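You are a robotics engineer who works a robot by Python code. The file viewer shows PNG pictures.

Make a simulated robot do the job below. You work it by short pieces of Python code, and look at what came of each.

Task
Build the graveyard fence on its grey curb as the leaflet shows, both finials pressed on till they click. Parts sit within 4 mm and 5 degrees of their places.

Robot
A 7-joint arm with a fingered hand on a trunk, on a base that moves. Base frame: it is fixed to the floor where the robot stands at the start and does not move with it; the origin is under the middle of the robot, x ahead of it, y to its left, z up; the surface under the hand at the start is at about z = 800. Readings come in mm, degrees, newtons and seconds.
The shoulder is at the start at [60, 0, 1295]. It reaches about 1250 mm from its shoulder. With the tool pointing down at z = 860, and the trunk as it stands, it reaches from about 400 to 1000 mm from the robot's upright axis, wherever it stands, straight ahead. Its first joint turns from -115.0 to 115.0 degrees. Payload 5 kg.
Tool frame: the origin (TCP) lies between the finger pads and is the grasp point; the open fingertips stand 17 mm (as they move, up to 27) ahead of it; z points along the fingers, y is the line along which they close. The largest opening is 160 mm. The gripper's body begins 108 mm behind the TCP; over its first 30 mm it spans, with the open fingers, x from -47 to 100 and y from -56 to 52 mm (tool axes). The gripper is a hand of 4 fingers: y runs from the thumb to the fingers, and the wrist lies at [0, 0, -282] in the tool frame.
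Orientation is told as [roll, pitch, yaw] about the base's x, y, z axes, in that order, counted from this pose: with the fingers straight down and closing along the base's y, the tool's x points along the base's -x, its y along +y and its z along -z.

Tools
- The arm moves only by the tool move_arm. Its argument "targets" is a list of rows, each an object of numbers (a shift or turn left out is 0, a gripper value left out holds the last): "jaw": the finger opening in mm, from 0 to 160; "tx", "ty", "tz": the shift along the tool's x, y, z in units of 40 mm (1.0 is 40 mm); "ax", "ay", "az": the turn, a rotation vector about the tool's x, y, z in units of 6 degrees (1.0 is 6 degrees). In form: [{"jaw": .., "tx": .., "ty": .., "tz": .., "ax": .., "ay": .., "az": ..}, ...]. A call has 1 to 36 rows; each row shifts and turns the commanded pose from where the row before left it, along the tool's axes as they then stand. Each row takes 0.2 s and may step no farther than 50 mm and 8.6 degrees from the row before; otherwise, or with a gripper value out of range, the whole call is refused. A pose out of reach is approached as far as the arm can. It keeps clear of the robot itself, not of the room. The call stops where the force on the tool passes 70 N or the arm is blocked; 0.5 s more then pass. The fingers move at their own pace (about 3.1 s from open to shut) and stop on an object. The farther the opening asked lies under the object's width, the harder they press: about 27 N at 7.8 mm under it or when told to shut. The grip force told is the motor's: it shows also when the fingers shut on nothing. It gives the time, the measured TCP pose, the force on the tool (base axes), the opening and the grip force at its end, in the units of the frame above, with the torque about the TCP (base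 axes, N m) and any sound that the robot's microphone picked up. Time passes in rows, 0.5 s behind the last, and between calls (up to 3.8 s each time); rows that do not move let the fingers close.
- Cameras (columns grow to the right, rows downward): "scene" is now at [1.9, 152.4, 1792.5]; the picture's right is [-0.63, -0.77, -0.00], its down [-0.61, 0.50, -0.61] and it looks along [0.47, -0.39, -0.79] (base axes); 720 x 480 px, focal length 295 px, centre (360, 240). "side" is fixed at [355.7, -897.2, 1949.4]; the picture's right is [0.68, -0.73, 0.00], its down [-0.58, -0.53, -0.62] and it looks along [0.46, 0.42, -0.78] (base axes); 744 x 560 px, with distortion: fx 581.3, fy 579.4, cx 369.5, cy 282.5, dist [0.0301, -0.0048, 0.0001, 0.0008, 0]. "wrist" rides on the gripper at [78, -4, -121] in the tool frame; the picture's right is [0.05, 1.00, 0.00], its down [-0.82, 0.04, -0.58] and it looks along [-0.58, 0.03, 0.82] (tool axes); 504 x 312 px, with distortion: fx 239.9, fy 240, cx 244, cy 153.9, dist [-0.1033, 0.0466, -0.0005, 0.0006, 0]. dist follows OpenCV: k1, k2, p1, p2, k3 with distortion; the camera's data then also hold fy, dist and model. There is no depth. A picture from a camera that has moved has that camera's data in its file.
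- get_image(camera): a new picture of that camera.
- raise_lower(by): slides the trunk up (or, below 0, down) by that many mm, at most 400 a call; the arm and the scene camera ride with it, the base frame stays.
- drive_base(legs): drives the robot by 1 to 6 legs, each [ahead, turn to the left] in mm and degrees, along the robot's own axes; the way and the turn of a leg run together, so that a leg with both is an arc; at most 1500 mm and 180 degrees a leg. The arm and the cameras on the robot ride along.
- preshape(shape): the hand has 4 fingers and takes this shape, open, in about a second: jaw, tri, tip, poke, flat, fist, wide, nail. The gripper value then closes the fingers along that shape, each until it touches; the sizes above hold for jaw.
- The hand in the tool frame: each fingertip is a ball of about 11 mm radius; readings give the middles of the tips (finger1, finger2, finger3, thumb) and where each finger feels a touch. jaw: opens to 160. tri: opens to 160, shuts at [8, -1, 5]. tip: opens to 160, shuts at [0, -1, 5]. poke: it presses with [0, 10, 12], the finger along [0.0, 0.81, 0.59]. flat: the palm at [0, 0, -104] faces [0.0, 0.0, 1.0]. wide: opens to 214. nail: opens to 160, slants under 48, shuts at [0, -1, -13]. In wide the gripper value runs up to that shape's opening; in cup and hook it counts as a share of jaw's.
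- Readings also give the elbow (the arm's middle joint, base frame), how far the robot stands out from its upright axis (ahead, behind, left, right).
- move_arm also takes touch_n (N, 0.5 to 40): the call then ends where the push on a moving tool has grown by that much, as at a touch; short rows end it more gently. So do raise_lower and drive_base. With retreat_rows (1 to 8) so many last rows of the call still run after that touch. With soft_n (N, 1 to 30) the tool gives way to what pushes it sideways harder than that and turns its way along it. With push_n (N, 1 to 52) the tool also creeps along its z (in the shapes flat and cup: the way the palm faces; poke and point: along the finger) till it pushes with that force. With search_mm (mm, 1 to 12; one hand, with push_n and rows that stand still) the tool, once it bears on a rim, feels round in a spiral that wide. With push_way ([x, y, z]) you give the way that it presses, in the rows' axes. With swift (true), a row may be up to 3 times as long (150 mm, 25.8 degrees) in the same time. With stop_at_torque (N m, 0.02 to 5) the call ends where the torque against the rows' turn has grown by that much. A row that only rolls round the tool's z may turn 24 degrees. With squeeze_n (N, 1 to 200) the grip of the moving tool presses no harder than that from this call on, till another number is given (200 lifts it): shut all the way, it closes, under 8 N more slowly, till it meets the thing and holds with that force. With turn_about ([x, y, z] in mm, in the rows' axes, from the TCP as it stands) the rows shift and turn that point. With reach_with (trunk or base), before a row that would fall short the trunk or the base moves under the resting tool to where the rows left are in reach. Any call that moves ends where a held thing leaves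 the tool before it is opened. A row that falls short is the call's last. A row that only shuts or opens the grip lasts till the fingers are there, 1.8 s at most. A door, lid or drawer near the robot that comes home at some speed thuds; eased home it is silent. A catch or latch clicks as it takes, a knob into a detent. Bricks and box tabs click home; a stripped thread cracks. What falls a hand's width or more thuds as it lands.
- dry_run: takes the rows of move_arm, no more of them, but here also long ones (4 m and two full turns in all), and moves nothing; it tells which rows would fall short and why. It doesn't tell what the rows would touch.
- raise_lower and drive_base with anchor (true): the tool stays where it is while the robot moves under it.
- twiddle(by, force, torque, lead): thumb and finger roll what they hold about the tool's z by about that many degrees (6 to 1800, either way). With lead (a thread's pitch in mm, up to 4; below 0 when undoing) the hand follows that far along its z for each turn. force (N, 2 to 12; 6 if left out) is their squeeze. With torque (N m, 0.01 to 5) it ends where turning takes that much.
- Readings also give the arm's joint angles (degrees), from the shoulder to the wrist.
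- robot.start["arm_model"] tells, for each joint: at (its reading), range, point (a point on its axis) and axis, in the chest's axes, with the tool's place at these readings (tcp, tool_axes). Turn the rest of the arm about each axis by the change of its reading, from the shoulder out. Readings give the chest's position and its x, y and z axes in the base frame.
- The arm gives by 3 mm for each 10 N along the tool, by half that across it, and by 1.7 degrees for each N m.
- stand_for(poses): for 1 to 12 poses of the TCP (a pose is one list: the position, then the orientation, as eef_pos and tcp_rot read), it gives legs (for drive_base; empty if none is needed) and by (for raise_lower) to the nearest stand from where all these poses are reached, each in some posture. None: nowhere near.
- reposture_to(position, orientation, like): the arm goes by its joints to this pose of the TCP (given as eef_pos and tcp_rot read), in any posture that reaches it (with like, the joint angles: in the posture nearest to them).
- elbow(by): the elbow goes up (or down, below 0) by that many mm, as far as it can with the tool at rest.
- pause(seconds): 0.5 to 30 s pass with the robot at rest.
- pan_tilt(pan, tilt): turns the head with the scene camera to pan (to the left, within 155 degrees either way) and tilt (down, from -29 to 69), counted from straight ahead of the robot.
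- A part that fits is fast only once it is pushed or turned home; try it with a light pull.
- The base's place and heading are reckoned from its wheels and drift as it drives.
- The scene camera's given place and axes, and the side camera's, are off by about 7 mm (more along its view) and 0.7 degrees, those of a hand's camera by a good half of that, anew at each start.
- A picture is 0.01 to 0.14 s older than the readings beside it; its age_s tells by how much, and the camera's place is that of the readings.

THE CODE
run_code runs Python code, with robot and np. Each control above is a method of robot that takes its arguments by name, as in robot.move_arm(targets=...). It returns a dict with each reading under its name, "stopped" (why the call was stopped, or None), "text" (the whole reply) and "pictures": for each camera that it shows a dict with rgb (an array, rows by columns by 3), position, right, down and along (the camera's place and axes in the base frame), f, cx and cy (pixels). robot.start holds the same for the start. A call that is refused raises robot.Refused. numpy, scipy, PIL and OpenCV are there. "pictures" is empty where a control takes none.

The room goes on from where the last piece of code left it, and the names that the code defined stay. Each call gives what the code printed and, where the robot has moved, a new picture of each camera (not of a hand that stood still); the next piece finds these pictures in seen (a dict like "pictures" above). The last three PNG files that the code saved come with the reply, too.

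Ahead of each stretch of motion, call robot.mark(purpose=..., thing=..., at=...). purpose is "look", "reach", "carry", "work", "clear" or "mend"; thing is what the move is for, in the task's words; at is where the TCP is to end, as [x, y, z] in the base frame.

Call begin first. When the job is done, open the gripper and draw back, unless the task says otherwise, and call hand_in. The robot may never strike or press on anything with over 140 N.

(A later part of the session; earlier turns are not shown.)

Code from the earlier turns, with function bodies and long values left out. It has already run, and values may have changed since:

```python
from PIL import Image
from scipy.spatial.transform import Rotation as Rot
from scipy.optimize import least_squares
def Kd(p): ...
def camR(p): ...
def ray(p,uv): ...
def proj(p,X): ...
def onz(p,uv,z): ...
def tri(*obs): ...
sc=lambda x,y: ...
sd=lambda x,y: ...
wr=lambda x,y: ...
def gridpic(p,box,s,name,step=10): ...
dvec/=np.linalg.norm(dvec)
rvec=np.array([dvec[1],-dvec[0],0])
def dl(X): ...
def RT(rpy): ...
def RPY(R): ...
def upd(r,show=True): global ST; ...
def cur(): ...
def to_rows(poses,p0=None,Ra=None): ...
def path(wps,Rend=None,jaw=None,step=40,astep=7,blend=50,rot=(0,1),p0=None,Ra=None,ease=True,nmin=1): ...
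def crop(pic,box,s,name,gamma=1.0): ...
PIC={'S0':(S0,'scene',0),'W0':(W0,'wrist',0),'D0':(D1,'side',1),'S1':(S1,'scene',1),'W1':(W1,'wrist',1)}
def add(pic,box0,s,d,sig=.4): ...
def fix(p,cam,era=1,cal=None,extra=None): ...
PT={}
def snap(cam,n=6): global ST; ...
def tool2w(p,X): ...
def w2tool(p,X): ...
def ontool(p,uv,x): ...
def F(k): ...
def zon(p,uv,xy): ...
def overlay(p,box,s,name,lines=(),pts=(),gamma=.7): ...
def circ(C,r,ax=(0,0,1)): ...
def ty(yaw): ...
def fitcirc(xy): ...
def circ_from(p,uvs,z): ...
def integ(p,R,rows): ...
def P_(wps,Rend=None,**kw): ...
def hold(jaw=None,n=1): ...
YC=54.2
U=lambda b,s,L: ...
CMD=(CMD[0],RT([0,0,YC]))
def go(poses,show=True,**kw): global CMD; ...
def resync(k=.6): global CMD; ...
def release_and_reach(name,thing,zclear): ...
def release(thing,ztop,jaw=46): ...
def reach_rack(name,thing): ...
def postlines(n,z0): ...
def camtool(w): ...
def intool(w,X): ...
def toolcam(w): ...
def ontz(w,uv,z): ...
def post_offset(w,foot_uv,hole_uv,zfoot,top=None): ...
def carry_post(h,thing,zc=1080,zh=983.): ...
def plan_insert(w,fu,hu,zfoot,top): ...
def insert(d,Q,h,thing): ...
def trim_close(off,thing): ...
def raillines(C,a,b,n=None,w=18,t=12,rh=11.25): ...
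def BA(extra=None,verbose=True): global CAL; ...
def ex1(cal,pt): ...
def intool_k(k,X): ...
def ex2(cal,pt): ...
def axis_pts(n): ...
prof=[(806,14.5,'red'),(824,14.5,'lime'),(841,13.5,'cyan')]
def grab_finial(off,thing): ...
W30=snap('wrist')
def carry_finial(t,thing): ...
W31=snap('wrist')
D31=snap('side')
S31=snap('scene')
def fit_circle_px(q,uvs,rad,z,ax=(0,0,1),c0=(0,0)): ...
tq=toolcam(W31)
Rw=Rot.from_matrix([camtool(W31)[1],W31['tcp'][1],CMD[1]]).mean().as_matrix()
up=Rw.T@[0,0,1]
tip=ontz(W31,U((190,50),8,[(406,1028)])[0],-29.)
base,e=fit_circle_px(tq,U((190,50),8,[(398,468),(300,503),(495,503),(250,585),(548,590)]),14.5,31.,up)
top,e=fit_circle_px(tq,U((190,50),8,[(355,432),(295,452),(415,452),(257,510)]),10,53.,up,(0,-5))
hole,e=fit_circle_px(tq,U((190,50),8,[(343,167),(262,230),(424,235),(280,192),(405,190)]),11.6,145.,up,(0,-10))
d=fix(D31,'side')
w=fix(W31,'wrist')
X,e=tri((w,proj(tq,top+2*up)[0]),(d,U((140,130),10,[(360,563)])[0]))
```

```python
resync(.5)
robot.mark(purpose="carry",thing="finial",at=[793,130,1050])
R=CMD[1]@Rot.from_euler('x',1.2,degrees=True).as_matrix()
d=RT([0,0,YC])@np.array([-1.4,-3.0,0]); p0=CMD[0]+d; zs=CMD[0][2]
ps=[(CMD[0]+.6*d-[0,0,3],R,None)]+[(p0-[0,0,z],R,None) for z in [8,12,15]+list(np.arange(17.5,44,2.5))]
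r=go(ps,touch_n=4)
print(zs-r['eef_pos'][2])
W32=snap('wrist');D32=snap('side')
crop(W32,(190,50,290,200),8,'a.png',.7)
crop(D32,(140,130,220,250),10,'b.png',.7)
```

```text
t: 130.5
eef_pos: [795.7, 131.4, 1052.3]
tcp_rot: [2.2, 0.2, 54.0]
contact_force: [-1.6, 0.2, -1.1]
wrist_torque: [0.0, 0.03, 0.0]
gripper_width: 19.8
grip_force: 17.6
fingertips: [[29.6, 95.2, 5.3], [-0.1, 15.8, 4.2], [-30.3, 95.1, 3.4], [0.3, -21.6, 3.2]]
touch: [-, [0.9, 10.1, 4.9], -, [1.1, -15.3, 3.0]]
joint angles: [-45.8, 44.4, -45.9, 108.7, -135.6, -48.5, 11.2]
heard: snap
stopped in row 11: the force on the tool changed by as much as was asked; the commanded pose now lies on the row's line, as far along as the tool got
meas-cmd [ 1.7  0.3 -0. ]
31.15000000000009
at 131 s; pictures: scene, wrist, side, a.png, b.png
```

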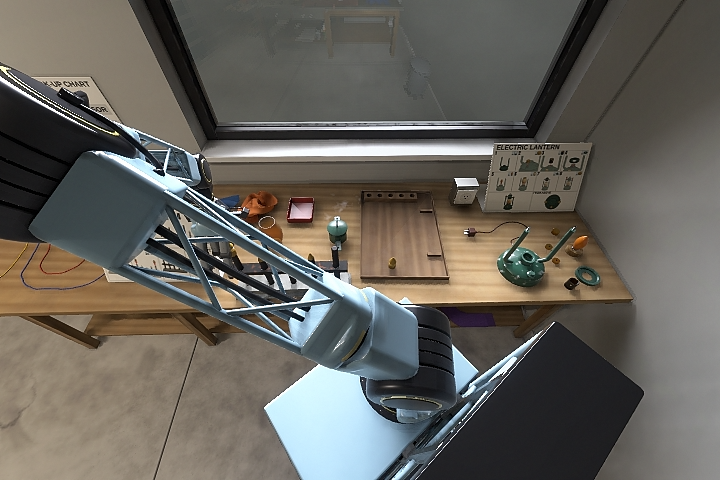

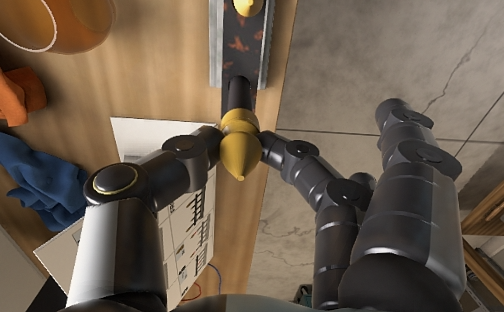

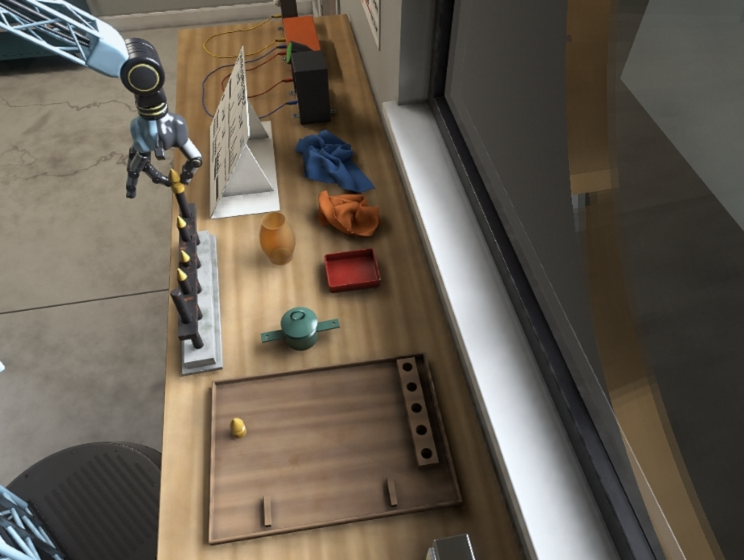

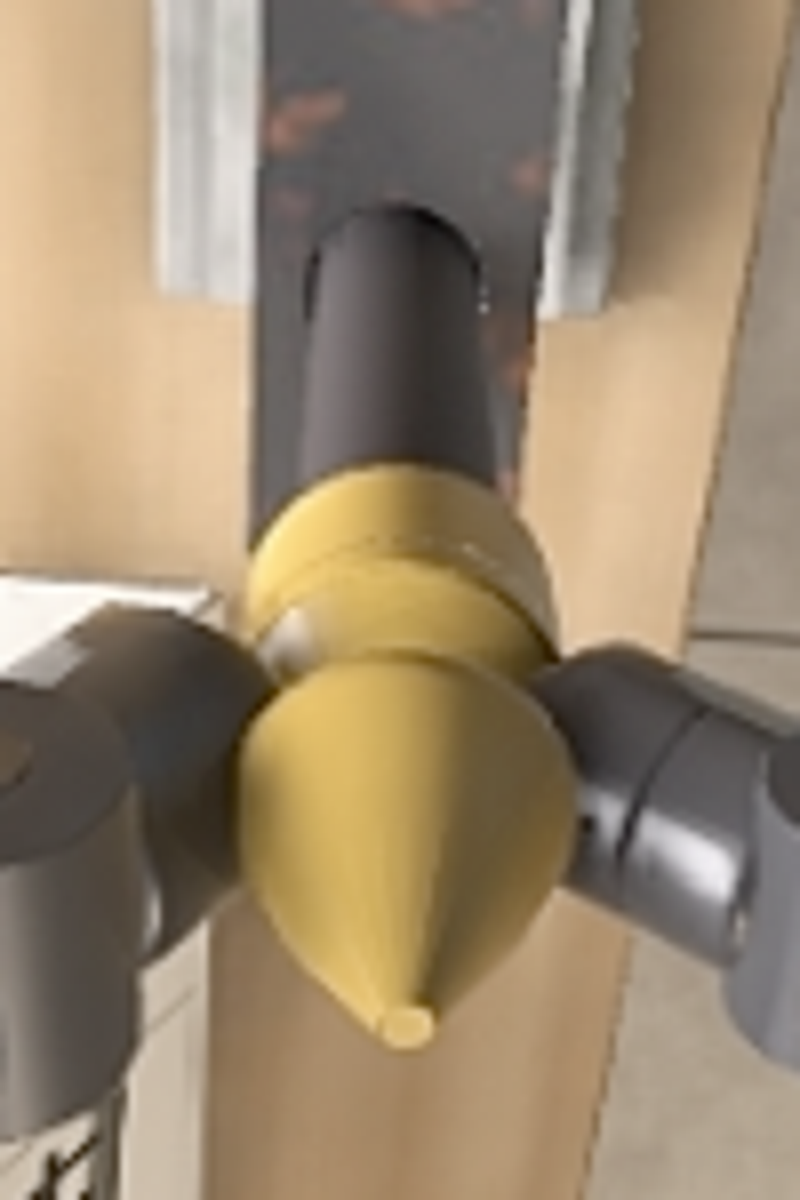

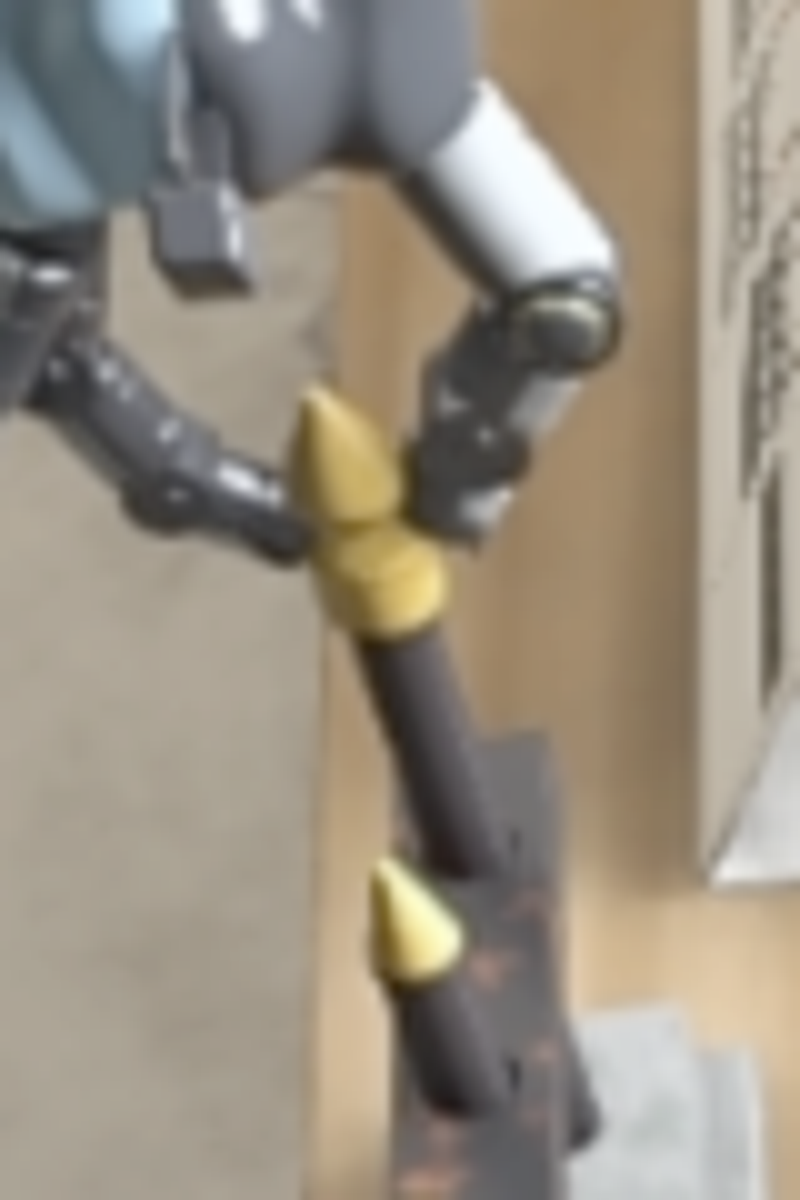

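```python
robot.mark(purpose="work",thing="finial",at=[795,131,1050])
pn=CMD[0].copy()
r=go([(pn-[0,0,z],CMD[1],None) for z in (1.5,3,4.5,5.5,5.5,5.5)],touch_n=16)
zp=r['eef_pos'][2]
W33=snap('wrist')
r=go([(pn+[0,0,z],CMD[1],None) for z in (-1,1.5,3,3,3,3)])
W34=snap('wrist');D34=snap('side')
def pair(ps,box,s,name,g=.6):
    a=np.hstack([p['rgb'][box[1]:box[3],box[0]:box[2]] for p in ps]); a=(255*(a/255.)**g).astype(np.uint8)
    im=Image.fromarray(a); im.resize((int(im.width*s),int(im.height*s)),Image.BICUBIC).save(name)
pair([W32,W33,W34],(205,50,275,190),6.5,'a.png')
pair([D32,D34],(155,160,215,260),10,'b.png')
```

```text
t: 131.9
eef_pos: [795.6, 131.1, 1051.5]
tcp_rot: [2.3, -0.1, 54.3]
contact_force: [-0.8, 0.3, 10.1]
mean force: [-0.67, 0.02, 9.94]
wrist_torque: [0.02, 0.09, -0.05]
gripper_width: 21.0
grip_force: 27.4
fingertips: [[29.6, 95.2, 5.3], [-0.1, 15.8, 4.2], [-29.3, 95.1, 5.5], [-0.1, -21.3, 1.5]]
touch: [-, [1.4, 12.7, 7.1], -, [0.4, -15.7, 4.7]]
joint angles: [-45.7, 44.4, -45.8, 108.8, -135.4, -48.4, 11.0]
meas-cmd [ 1.6 -0.   4.7]
t: 133.2
eef_pos: [795.8, 130.1, 1056.2]
tcp_rot: [2.1, 0.0, 54.2]
contact_force: [-0.9, -0.2, -0.6]
mean force: [-0.61, 0.4, -1.24]
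wrist_torque: [0.02, 0.05, 0.01]
gripper_width: 20.1
grip_force: 12.7
fingertips: [[29.5, 93.4, 5.4], [0.0, 16.9, 6.3], [-30.6, 93.1, 5.9], [-0.3, -22.0, 3.0]]
touch: [-, [0.4, 11.8, 4.7], -, [1.6, -15.2, 2.8]]
joint angles: [-45.9, 44.1, -46.2, 108.8, -135.7, -48.8, 11.2]
meas-cmd [ 1.8 -1.   0.9]
at 133 s; pictures: scene, wrist, side, a.png, b.png
```

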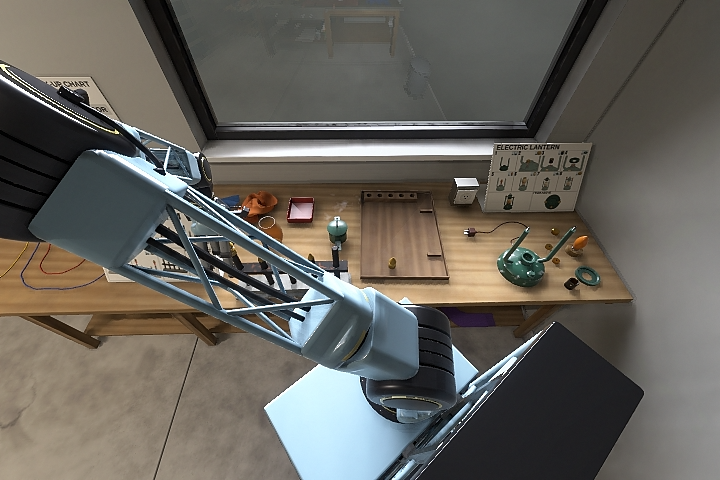

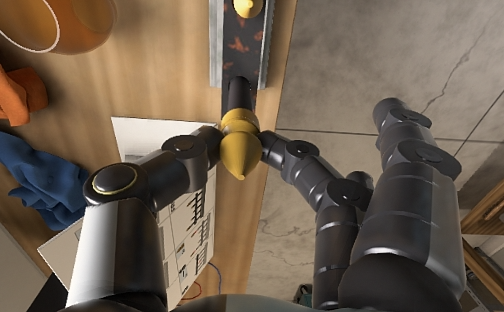

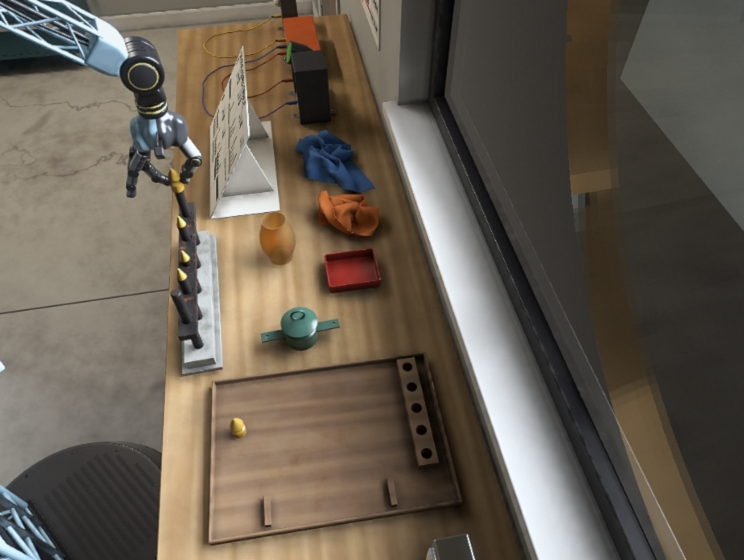

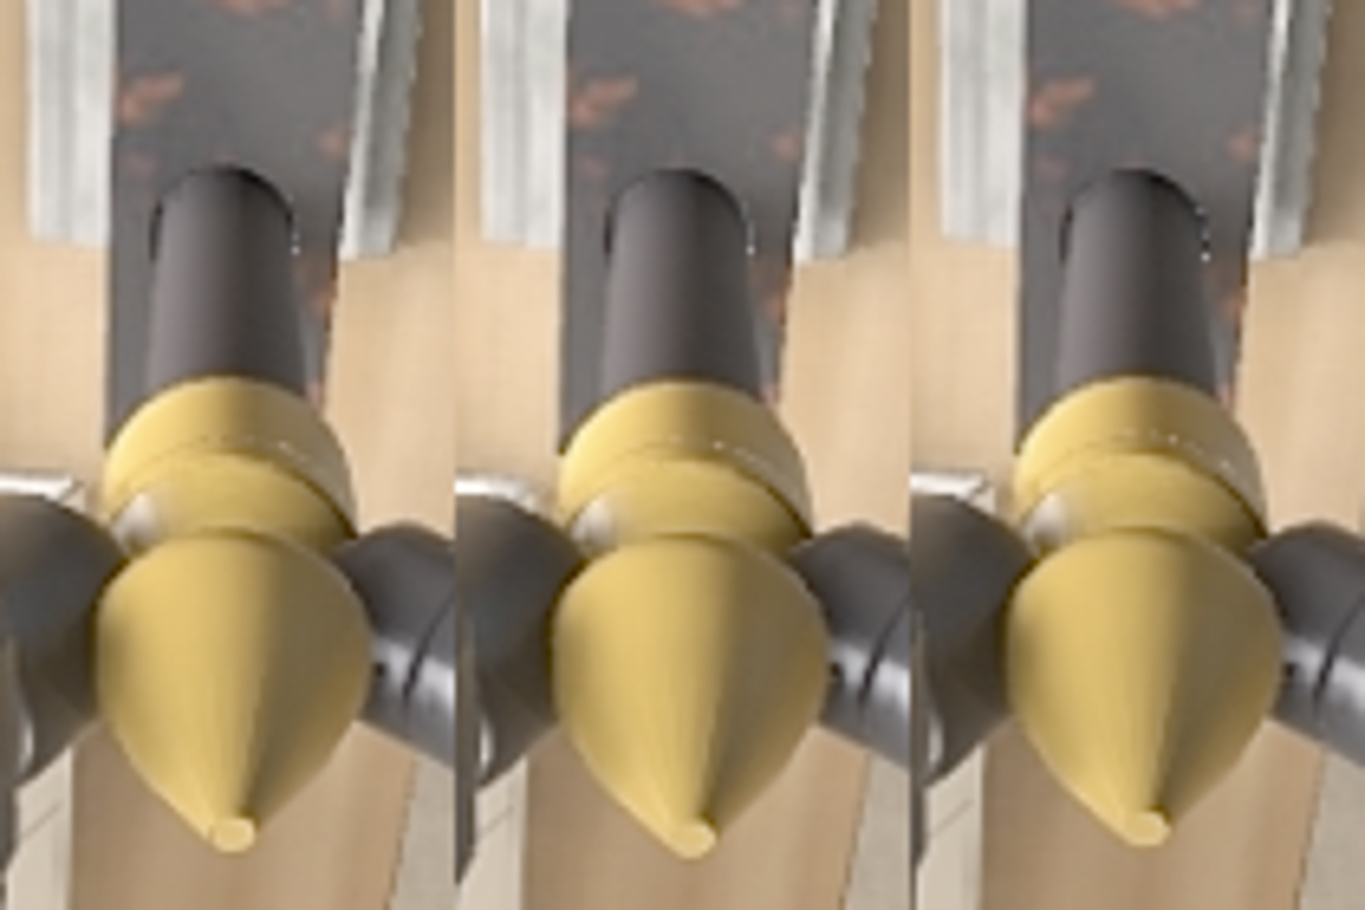

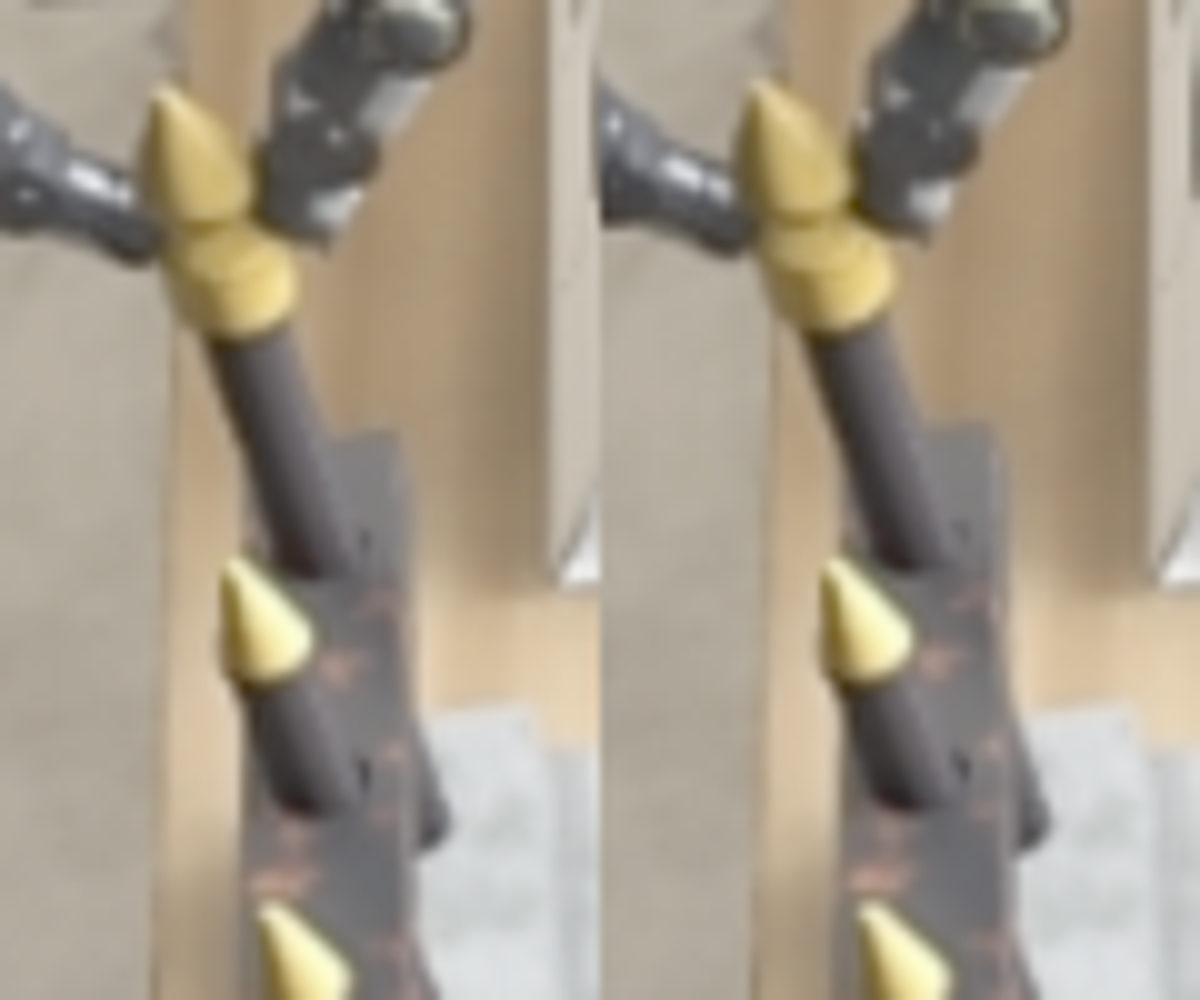

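```python
def set_back_release(thing,ztop):
    robot.mark(purpose="work",thing=thing,at=(pn-[0,0,1.5]).round().tolist())
    r=go([(pn+[0,0,z],CMD[1],None) for z in (.5,-1.5)],show=False); print(r['eef_pos'],r['contact_force'])
    return release(thing,ztop,jaw=52)
r=set_back_release('finial',1116); print(r['stopped'],r['eef_pos'])
W35=snap('wrist');D35=snap('side')
resync()
PIC['W30']=(W30,'wrist',1)
G=np.array([*PT['f2'][:2],882.])
robot.mark(purpose="reach",thing="second finial",at=[540,-345,836])
A=dvec*612+rvec*(-230)+[0,0,1095]
ps=P_([dvec*560+rvec*(-520)+[0,0,1122],A,G+[0,0,150],G],RT([0,0,YC]),jaw=52,step=45,blend=[40,70,80])
print(np.array([dl(p[0]) for p in ps]).round().tolist())
r=go(ps)
W36=snap('wrist');D36=snap('side');S36=snap('scene')
overlay(fix(W36,'wrist'),(190,50,300,170),9,'a.png',lines=[(circ([*PT['f2'][:2],z],rr_),c) for z,rr_,c in prof],pts=[(PT['f2'],'red','')],gamma=.9)
crop(S36,(210,225,370,305),8,'c.png',.7)
print(intool(W36,PT['f2']))
```

```text
[796.7, 131.5, 1052.9] [0.2, 0.6, 1.9]
None [797.3, 133.3, 1115.7]
[[547.0, -578.0, 1117.0], [555.0, -541.0, 1120.0], [564.0, -497.0, 1120.0], [572.0, -454.0, 1116.0], [580.0, -410.0, 1112.0], [588.0, -367.0, 1108.0], [595.0, -323.0, 1104.0], [603.0, -279.0, 1099.0], [611.0, -236.0, 1092.0], [618.0, -194.0, 1080.0], [624.0, -152.0, 1066.0], [630.0, -112.0, 1047.0], [635.0, -81.0, 1017.0], [637.0, -65.0, 975.0], [638.0, -64.0, 931.0], [638.0, -64.0, 898.0], [638.0, -64.0, 882.0]]
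t: 140.4
eef_pos: [536.6, -345.3, 884.2]
tcp_rot: [0.1, 0.1, 54.1]
contact_force: [0.2, 0.1, -0.5]
wrist_torque: [0.03, 0.0, -0.01]
gripper_width: 53.5
grip_force: 0.0
fingertips: [[30.4, 124.1, -14.8], [-0.3, 37.0, 5.8], [-29.6, 124.3, -13.9], [0.6, -38.6, 4.3]]
joint angles: [23.5, 48.4, -23.9, 126.8, -112.5, -19.0, -70.4]
meas-cmd [-3.2 -0.1  2.2]
[-0.7 -1.5 19.3]
at 140 s; pictures: scene, wrist, side, a.png, c.png
```

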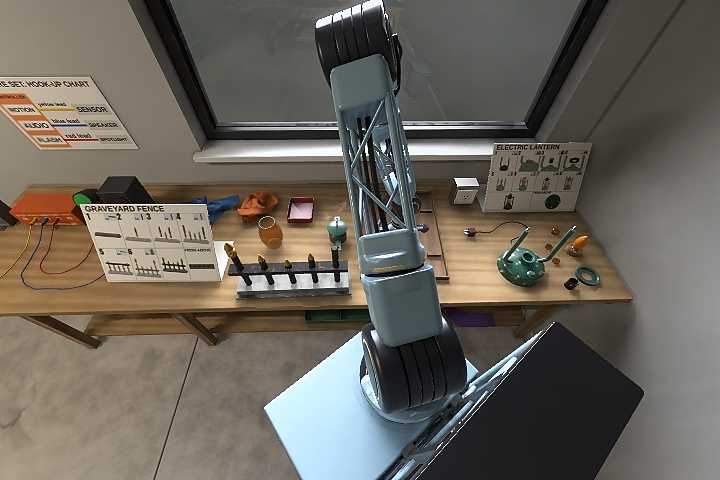

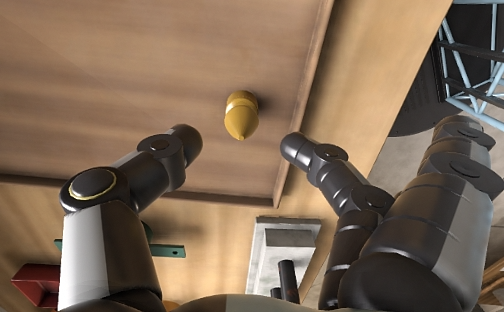

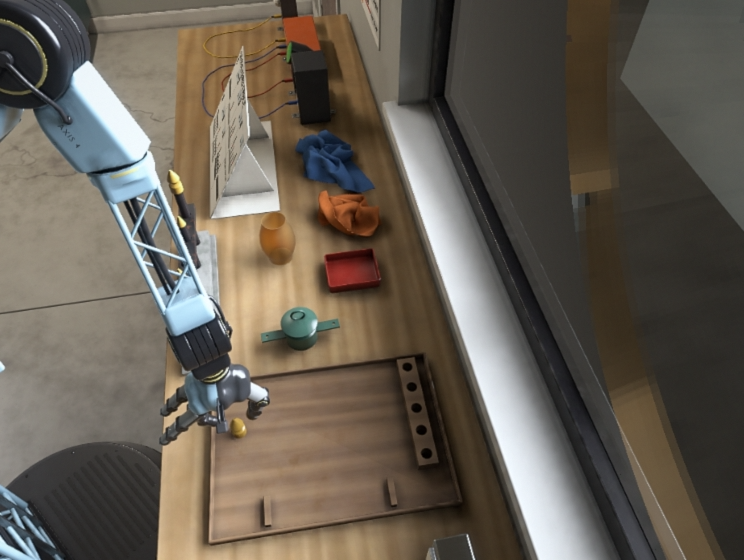

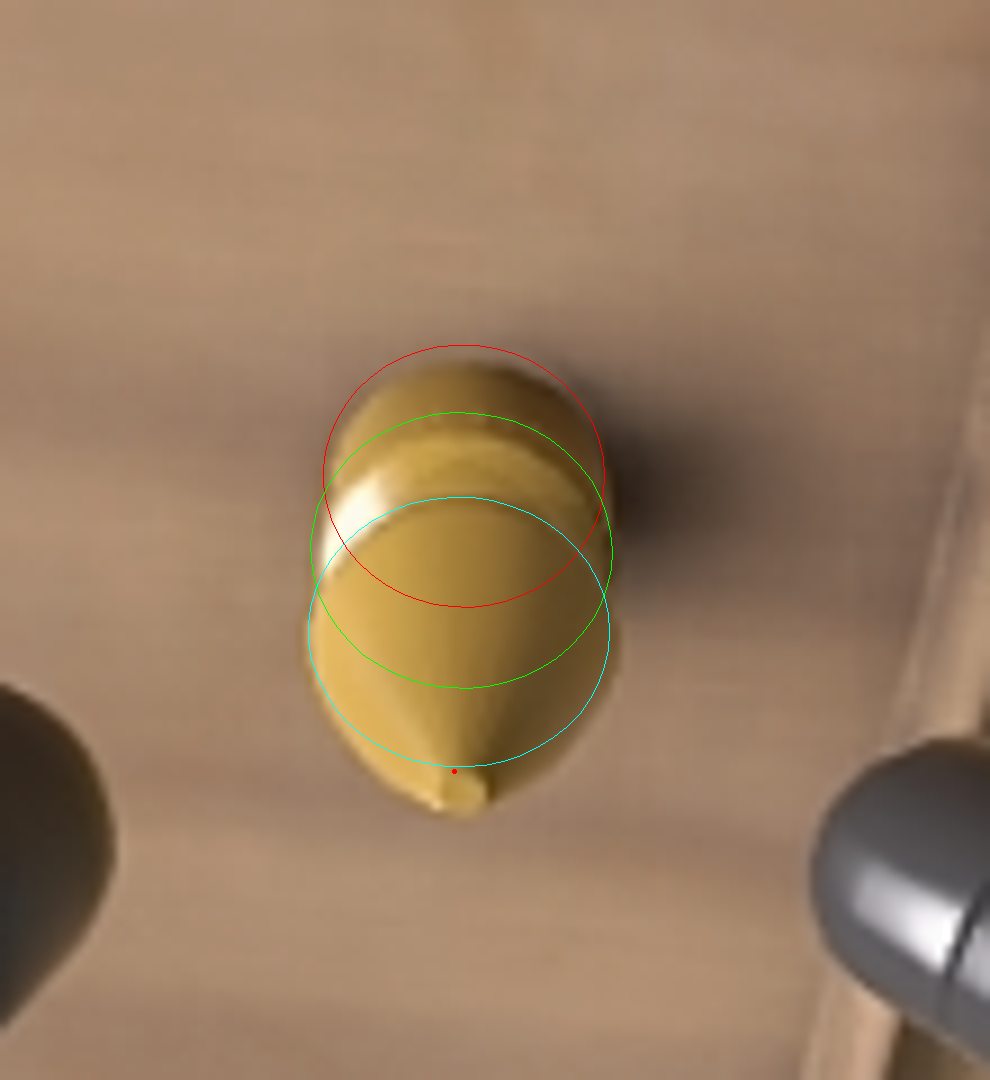

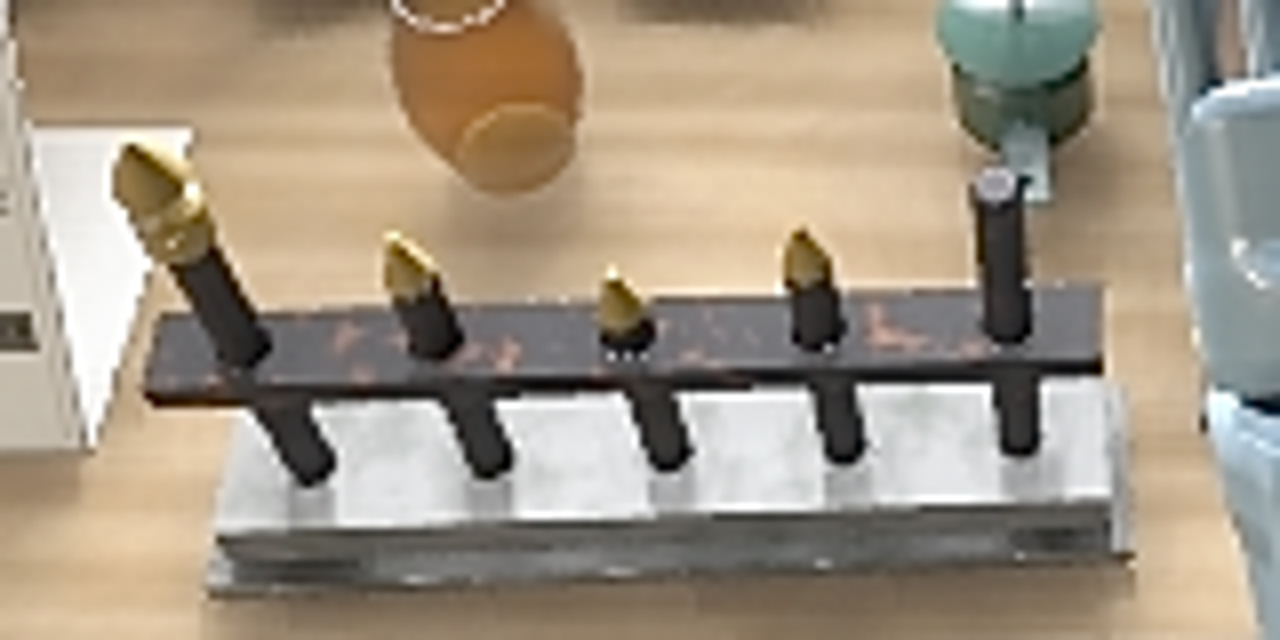

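```python
off=ontz(W36,U((190,50),9,[(463,792)])[0],18.8);print(off)
r=grab_finial(off,'second finial')
assert 18<r['gripper_width']<28
W37=snap('wrist')
crop(W37,(180,70,320,220),6,'c.png',1.0)
def carry_finial2():
    resync(.4)
    H=np.array([*((PT['t5'][:2]+PT['h5'][:2])/2),1083.])+ty(YC)*.5
    robot.mark(purpose="carry",thing="second finial",at=[round(H[0]),round(H[1]),1052])
    p0=CMD[0]
    ps=[(p0+[0,0,z],CMD[1],None) for z in(6,20)]
    B=dvec*590+rvec*(-190)+[0,0,1106]
    ps+=path([p0+[0,0,165],B,H*[1,1,0]+[0,0,1108],H],CMD[1],p0=ps[-1][0],Ra=CMD[1],step=40,blend=[80,50,24])
    print(np.array([dl(p[0]) for p in ps]).round().tolist())
    return ps
r=go(carry_finial2())
W38=snap('wrist');D38=snap('side')
crop(W38,(190,50,290,200),8,'a.png',.6)
crop(D38,(140,235,220,355),10,'b.png',.7)
```

```text
[-2.3 -0.7 18.8]
t: 143.2
eef_pos: [539.3, -345.0, 837.1]
tcp_rot: [3.1, -0.1, 54.0]
contact_force: [-1.0, 0.0, -0.1]
mean force: [0.14, -0.24, 0.51]
wrist_torque: [-0.02, -0.01, 0.01]
gripper_width: 18.4
grip_force: 8.5
fingertips: [[29.8, 119.8, -11.4], [-0.3, 18.7, 6.0], [-30.5, 119.5, -9.6], [-0.2, -24.0, 4.4]]
touch: [-, [-0.2, 12.8, 6.3], -, [0.5, -14.6, 7.0]]
joint angles: [23.6, 54.9, -23.5, 122.5, -112.9, -20.7, -68.5]
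meas-cmd [-1.2 -0.   2.8]
[[638.0, -64.0, 841.0], [638.0, -64.0, 855.0], [638.0, -64.0, 873.0], [638.0, -64.0, 907.0], [637.0, -66.0, 946.0], [633.0, -75.0, 984.0], [627.0, -93.0, 1018.0], [617.0, -119.0, 1046.0], [606.0, -147.0, 1070.0], [594.0, -178.0, 1092.0], [581.0, -212.0, 1105.0], [566.0, -249.0, 1107.0], [556.0, -272.0, 1096.0], [555.0, -274.0, 1083.0]]
t: 146.5
eef_pos: [608.6, -132.1, 1082.6]
tcp_rot: [3.1, 0.0, 54.0]
contact_force: [-0.4, 0.1, -0.2]
wrist_torque: [0.02, 0.02, -0.01]
gripper_width: 17.6
grip_force: 27.1
fingertips: [[30.1, 95.3, 4.7], [0.6, 18.8, 6.1], [-30.1, 95.2, 3.6], [0.2, -20.9, 4.2]]
touch: [-, [-0.1, 12.2, 6.4], -, [-0.6, -13.8, 4.5]]
joint angles: [-28.2, 29.2, -53.7, 133.5, -139.8, -38.9, -20.5]
meas-cmd [ 2.8 -3.  -0.4]
at 146 s; pictures: scene, wrist, side, c.png, a.png, b.png
```

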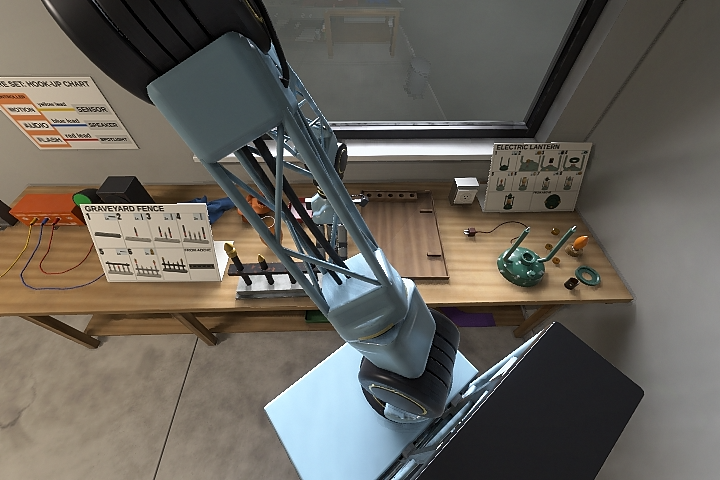

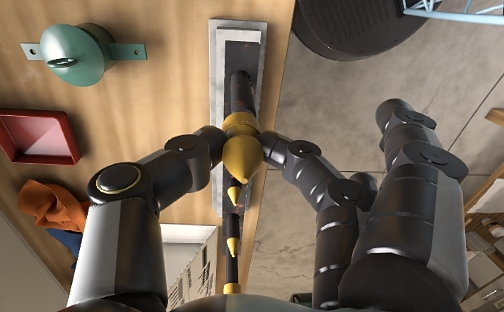

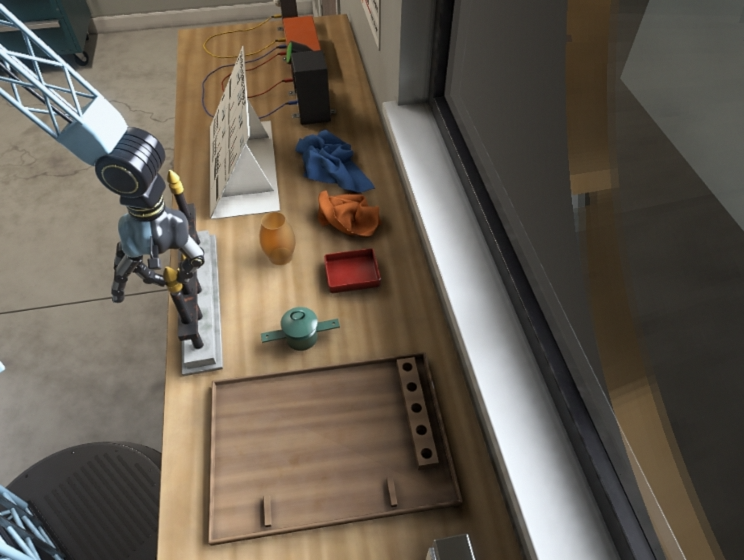

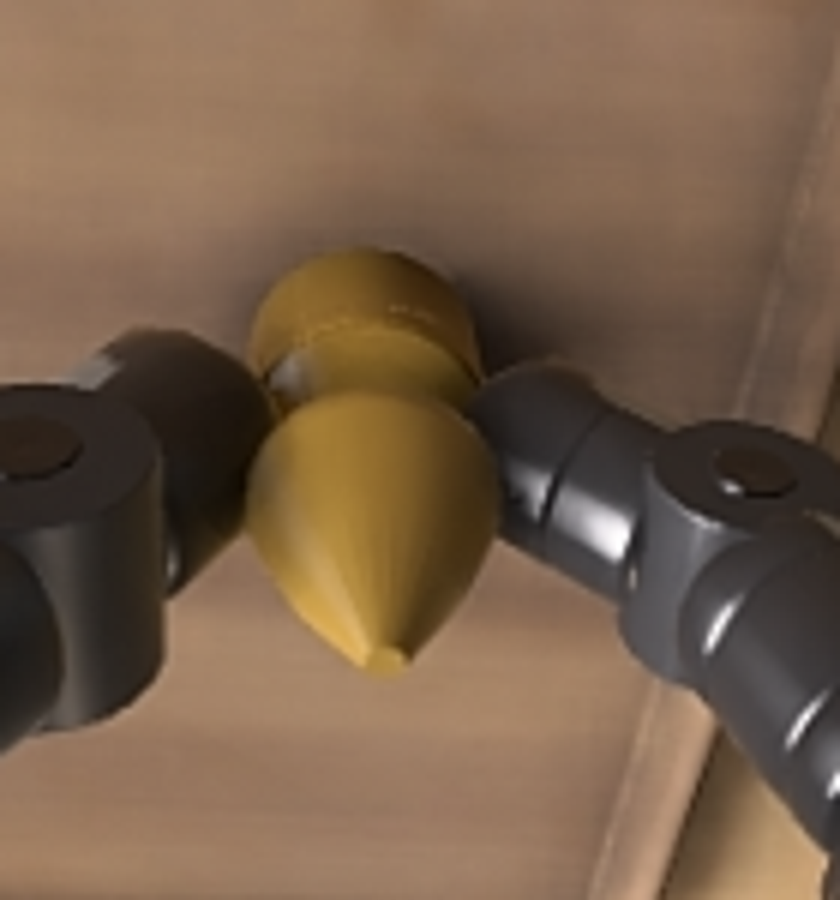

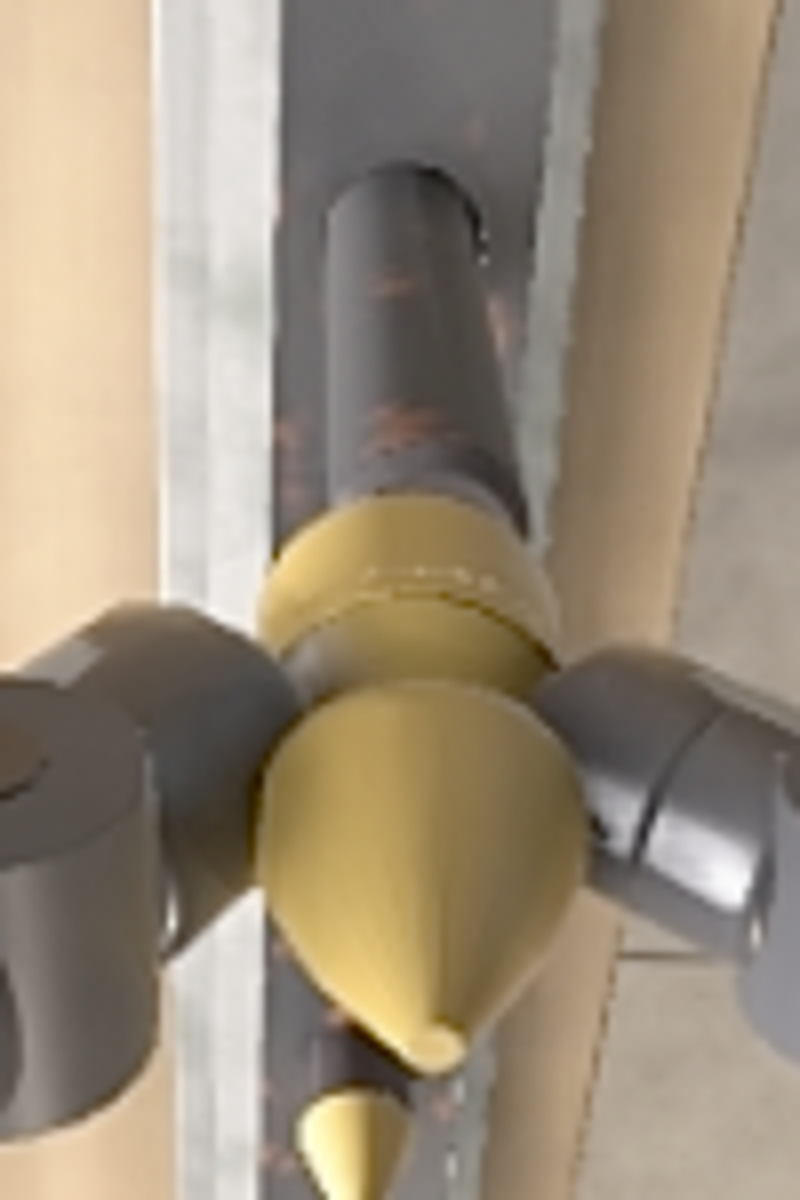

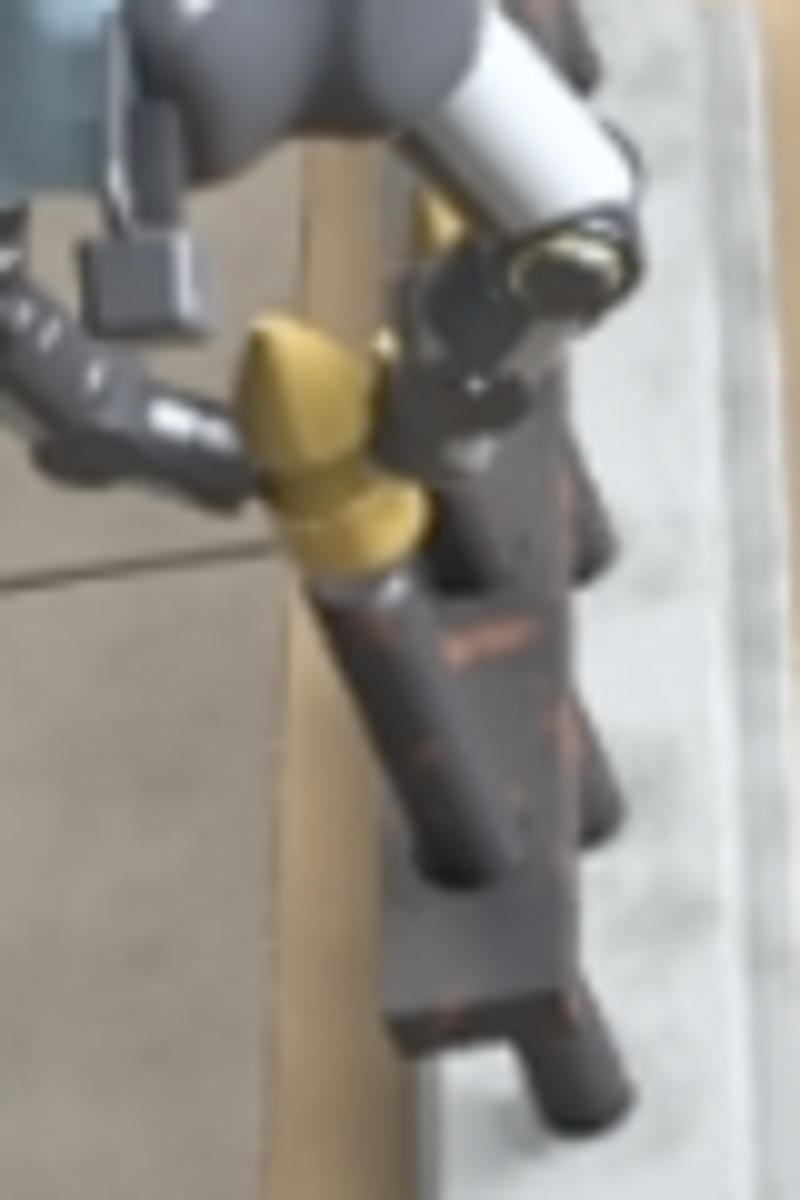

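```python
tq=toolcam(W38)
Rw=Rot.from_matrix([camtool(W38)[1],W38['tcp'][1],CMD[1]]).mean().as_matrix(); up=Rw.T@[0,0,1]
tip=ontz(W38,U((190,50),8,[(438,1048)])[0],-28.)
base,e=fit_circle_px(tq,U((190,50),8,[(410,494),(312,527),(507,528),(262,605),(556,610)]),14.5,32.,up);print(tip,base,e)
top,e=fit_circle_px(tq,U((190,50),8,[(428,445),(368,464),(490,466),(527,525),(331,525)]),10,52.,up,(0,0));print(top,e)
hole,e=fit_circle_px(tq,U((190,50),8,[(408,161),(487,232),(345,185),(468,185)]),11.6,144.,up,(0,-5));print(hole,e)
ax=(tip-base)/np.linalg.norm(tip-base)
print('up',up.round(3).tolist(),'finial axis',ax.round(3).tolist(),'post axis',((top-hole)/92).round(3).tolist())
print('top-base in level frame',RT([0,0,YC]).T@Rw@(top-base))
print('model',intool(W38,PT['t5']))
overlay(tq,(190,50,290,200),8,'a.png',lines=[(circ(base,14.5,up),'red'),(circ(top,10,up),'cyan'),(circ(top+2*up,8.4,up),'cyan'),(circ(hole,11.6,up),'lime')],gamma=.55)
d=fix(D38,'side');w=fix(W38,'wrist')
X,e=tri((w,U((190,50),8,[(438,1048)])[0]),(d,U((140,235),10,[(264,324)])[0]));print('tip by two views',X,intool(W38,X),e)
X,e=tri((w,proj(tq,top+2*up)[0]),(d,U((140,235),10,[(360,583)])[0]));print('post top by two views',X,intool(W38,X),e)
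```

```text
[ -2.1   1.9 -28. ] [-2.3 -1.2 32. ] [ 0.1  0.  -0.1 -0.2 -0.1]
[-1.5  0.5 52. ] [-0.   0.1 -0.2  0.4  0.2]
[ -0.3  -3.5 144. ] [-0.3  0.1  0.3  0.1]
up [-0.0, 0.055, -0.998] finial axis [0.004, 0.052, -0.999] post axis [-0.013, 0.043, -1.0]
top-base in level frame [ 0.8  2.8 19.9]
model [-1.7  1.7 47.7]
tip by two views [ 606.5 -137.  1116.8] [  4.7   1.5 -35.7] [0.1, 0.1]
post top by two views [ 606.5 -129.5 1030.7] [-1.3  1.2 50.5] [0.7, 0.7]
at 146 s; pictures: a.png
```

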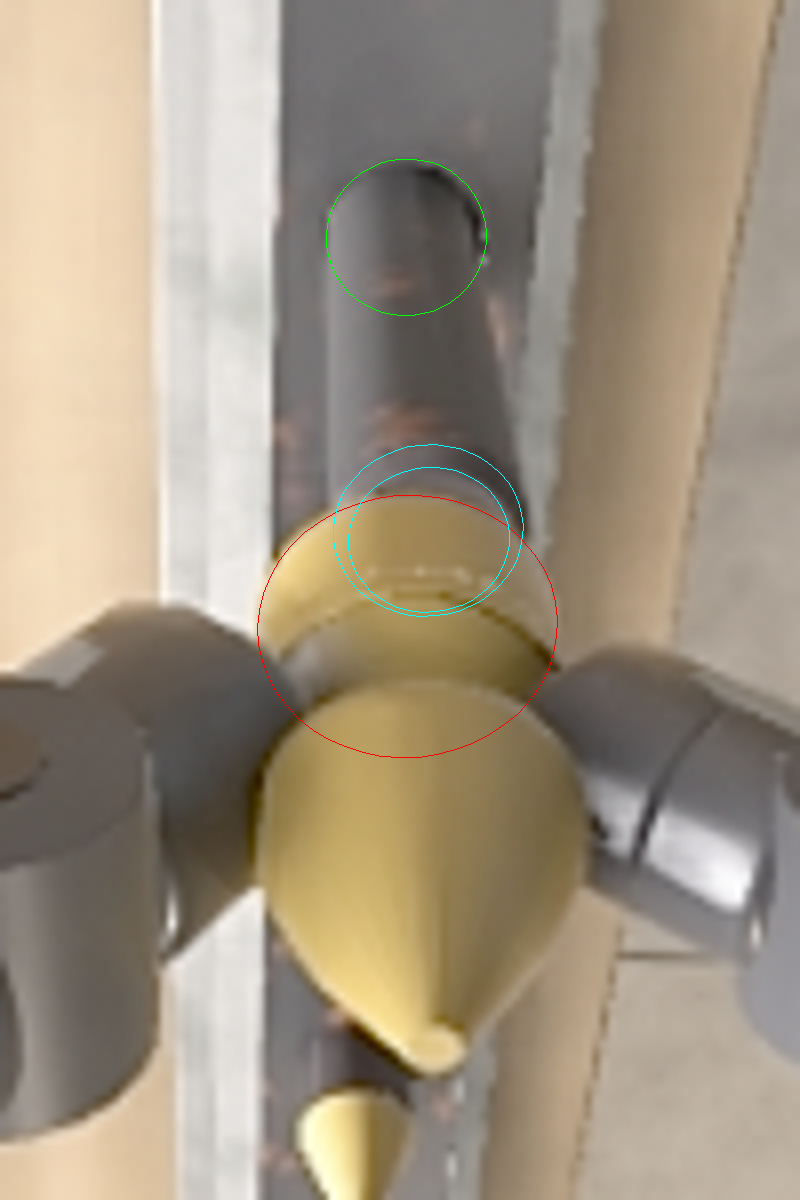

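```python
resync(.5)
robot.mark(purpose="carry",thing="second finial",at=[606,-129,1051])
R=CMD[1]
d=RT([0,0,YC])@np.array([.5,2.3,0]); p0=CMD[0]+d; zs=CMD[0][2]
ps=[(CMD[0]+.6*d-[0,0,3],R,None)]+[(p0-[0,0,z],R,None) for z in [8,12,15]+list(np.arange(17.5,44,2.5))]
r=go(ps,touch_n=5)
print(zs-r['eef_pos'][2])
W39=snap('wrist');D39=snap('side')
crop(W39,(190,50,290,200),8,'a.png',.7)
crop(D39,(140,235,220,355),10,'b.png',.7)
```

```text
t: 149.4
eef_pos: [604.7, -129.3, 1054.5]
tcp_rot: [3.1, 0.1, 54.2]
contact_force: [0.4, -0.4, -1.0]
wrist_torque: [-0.07, -0.03, 0.02]
gripper_width: 17.8
grip_force: 27.0
fingertips: [[30.1, 95.3, 4.7], [0.6, 18.8, 6.1], [-30.1, 95.2, 3.6], [0.2, -19.5, 2.6]]
touch: [-, [1.1, 13.4, 5.5], -, [0.2, -12.8, 4.5]]
joint angles: [-24.7, 31.2, -49.0, 134.5, -136.1, -35.5, -23.4]
heard: snap
stopped in row 12: the force on the tool changed by as much as was asked; the commanded pose now lies on the row's line, as far along as the tool got
meas-cmd [-0.3  0.4 -0. ]
28.299999999999955
at 149 s; pictures: scene, wrist, side, a.png, b.png
```

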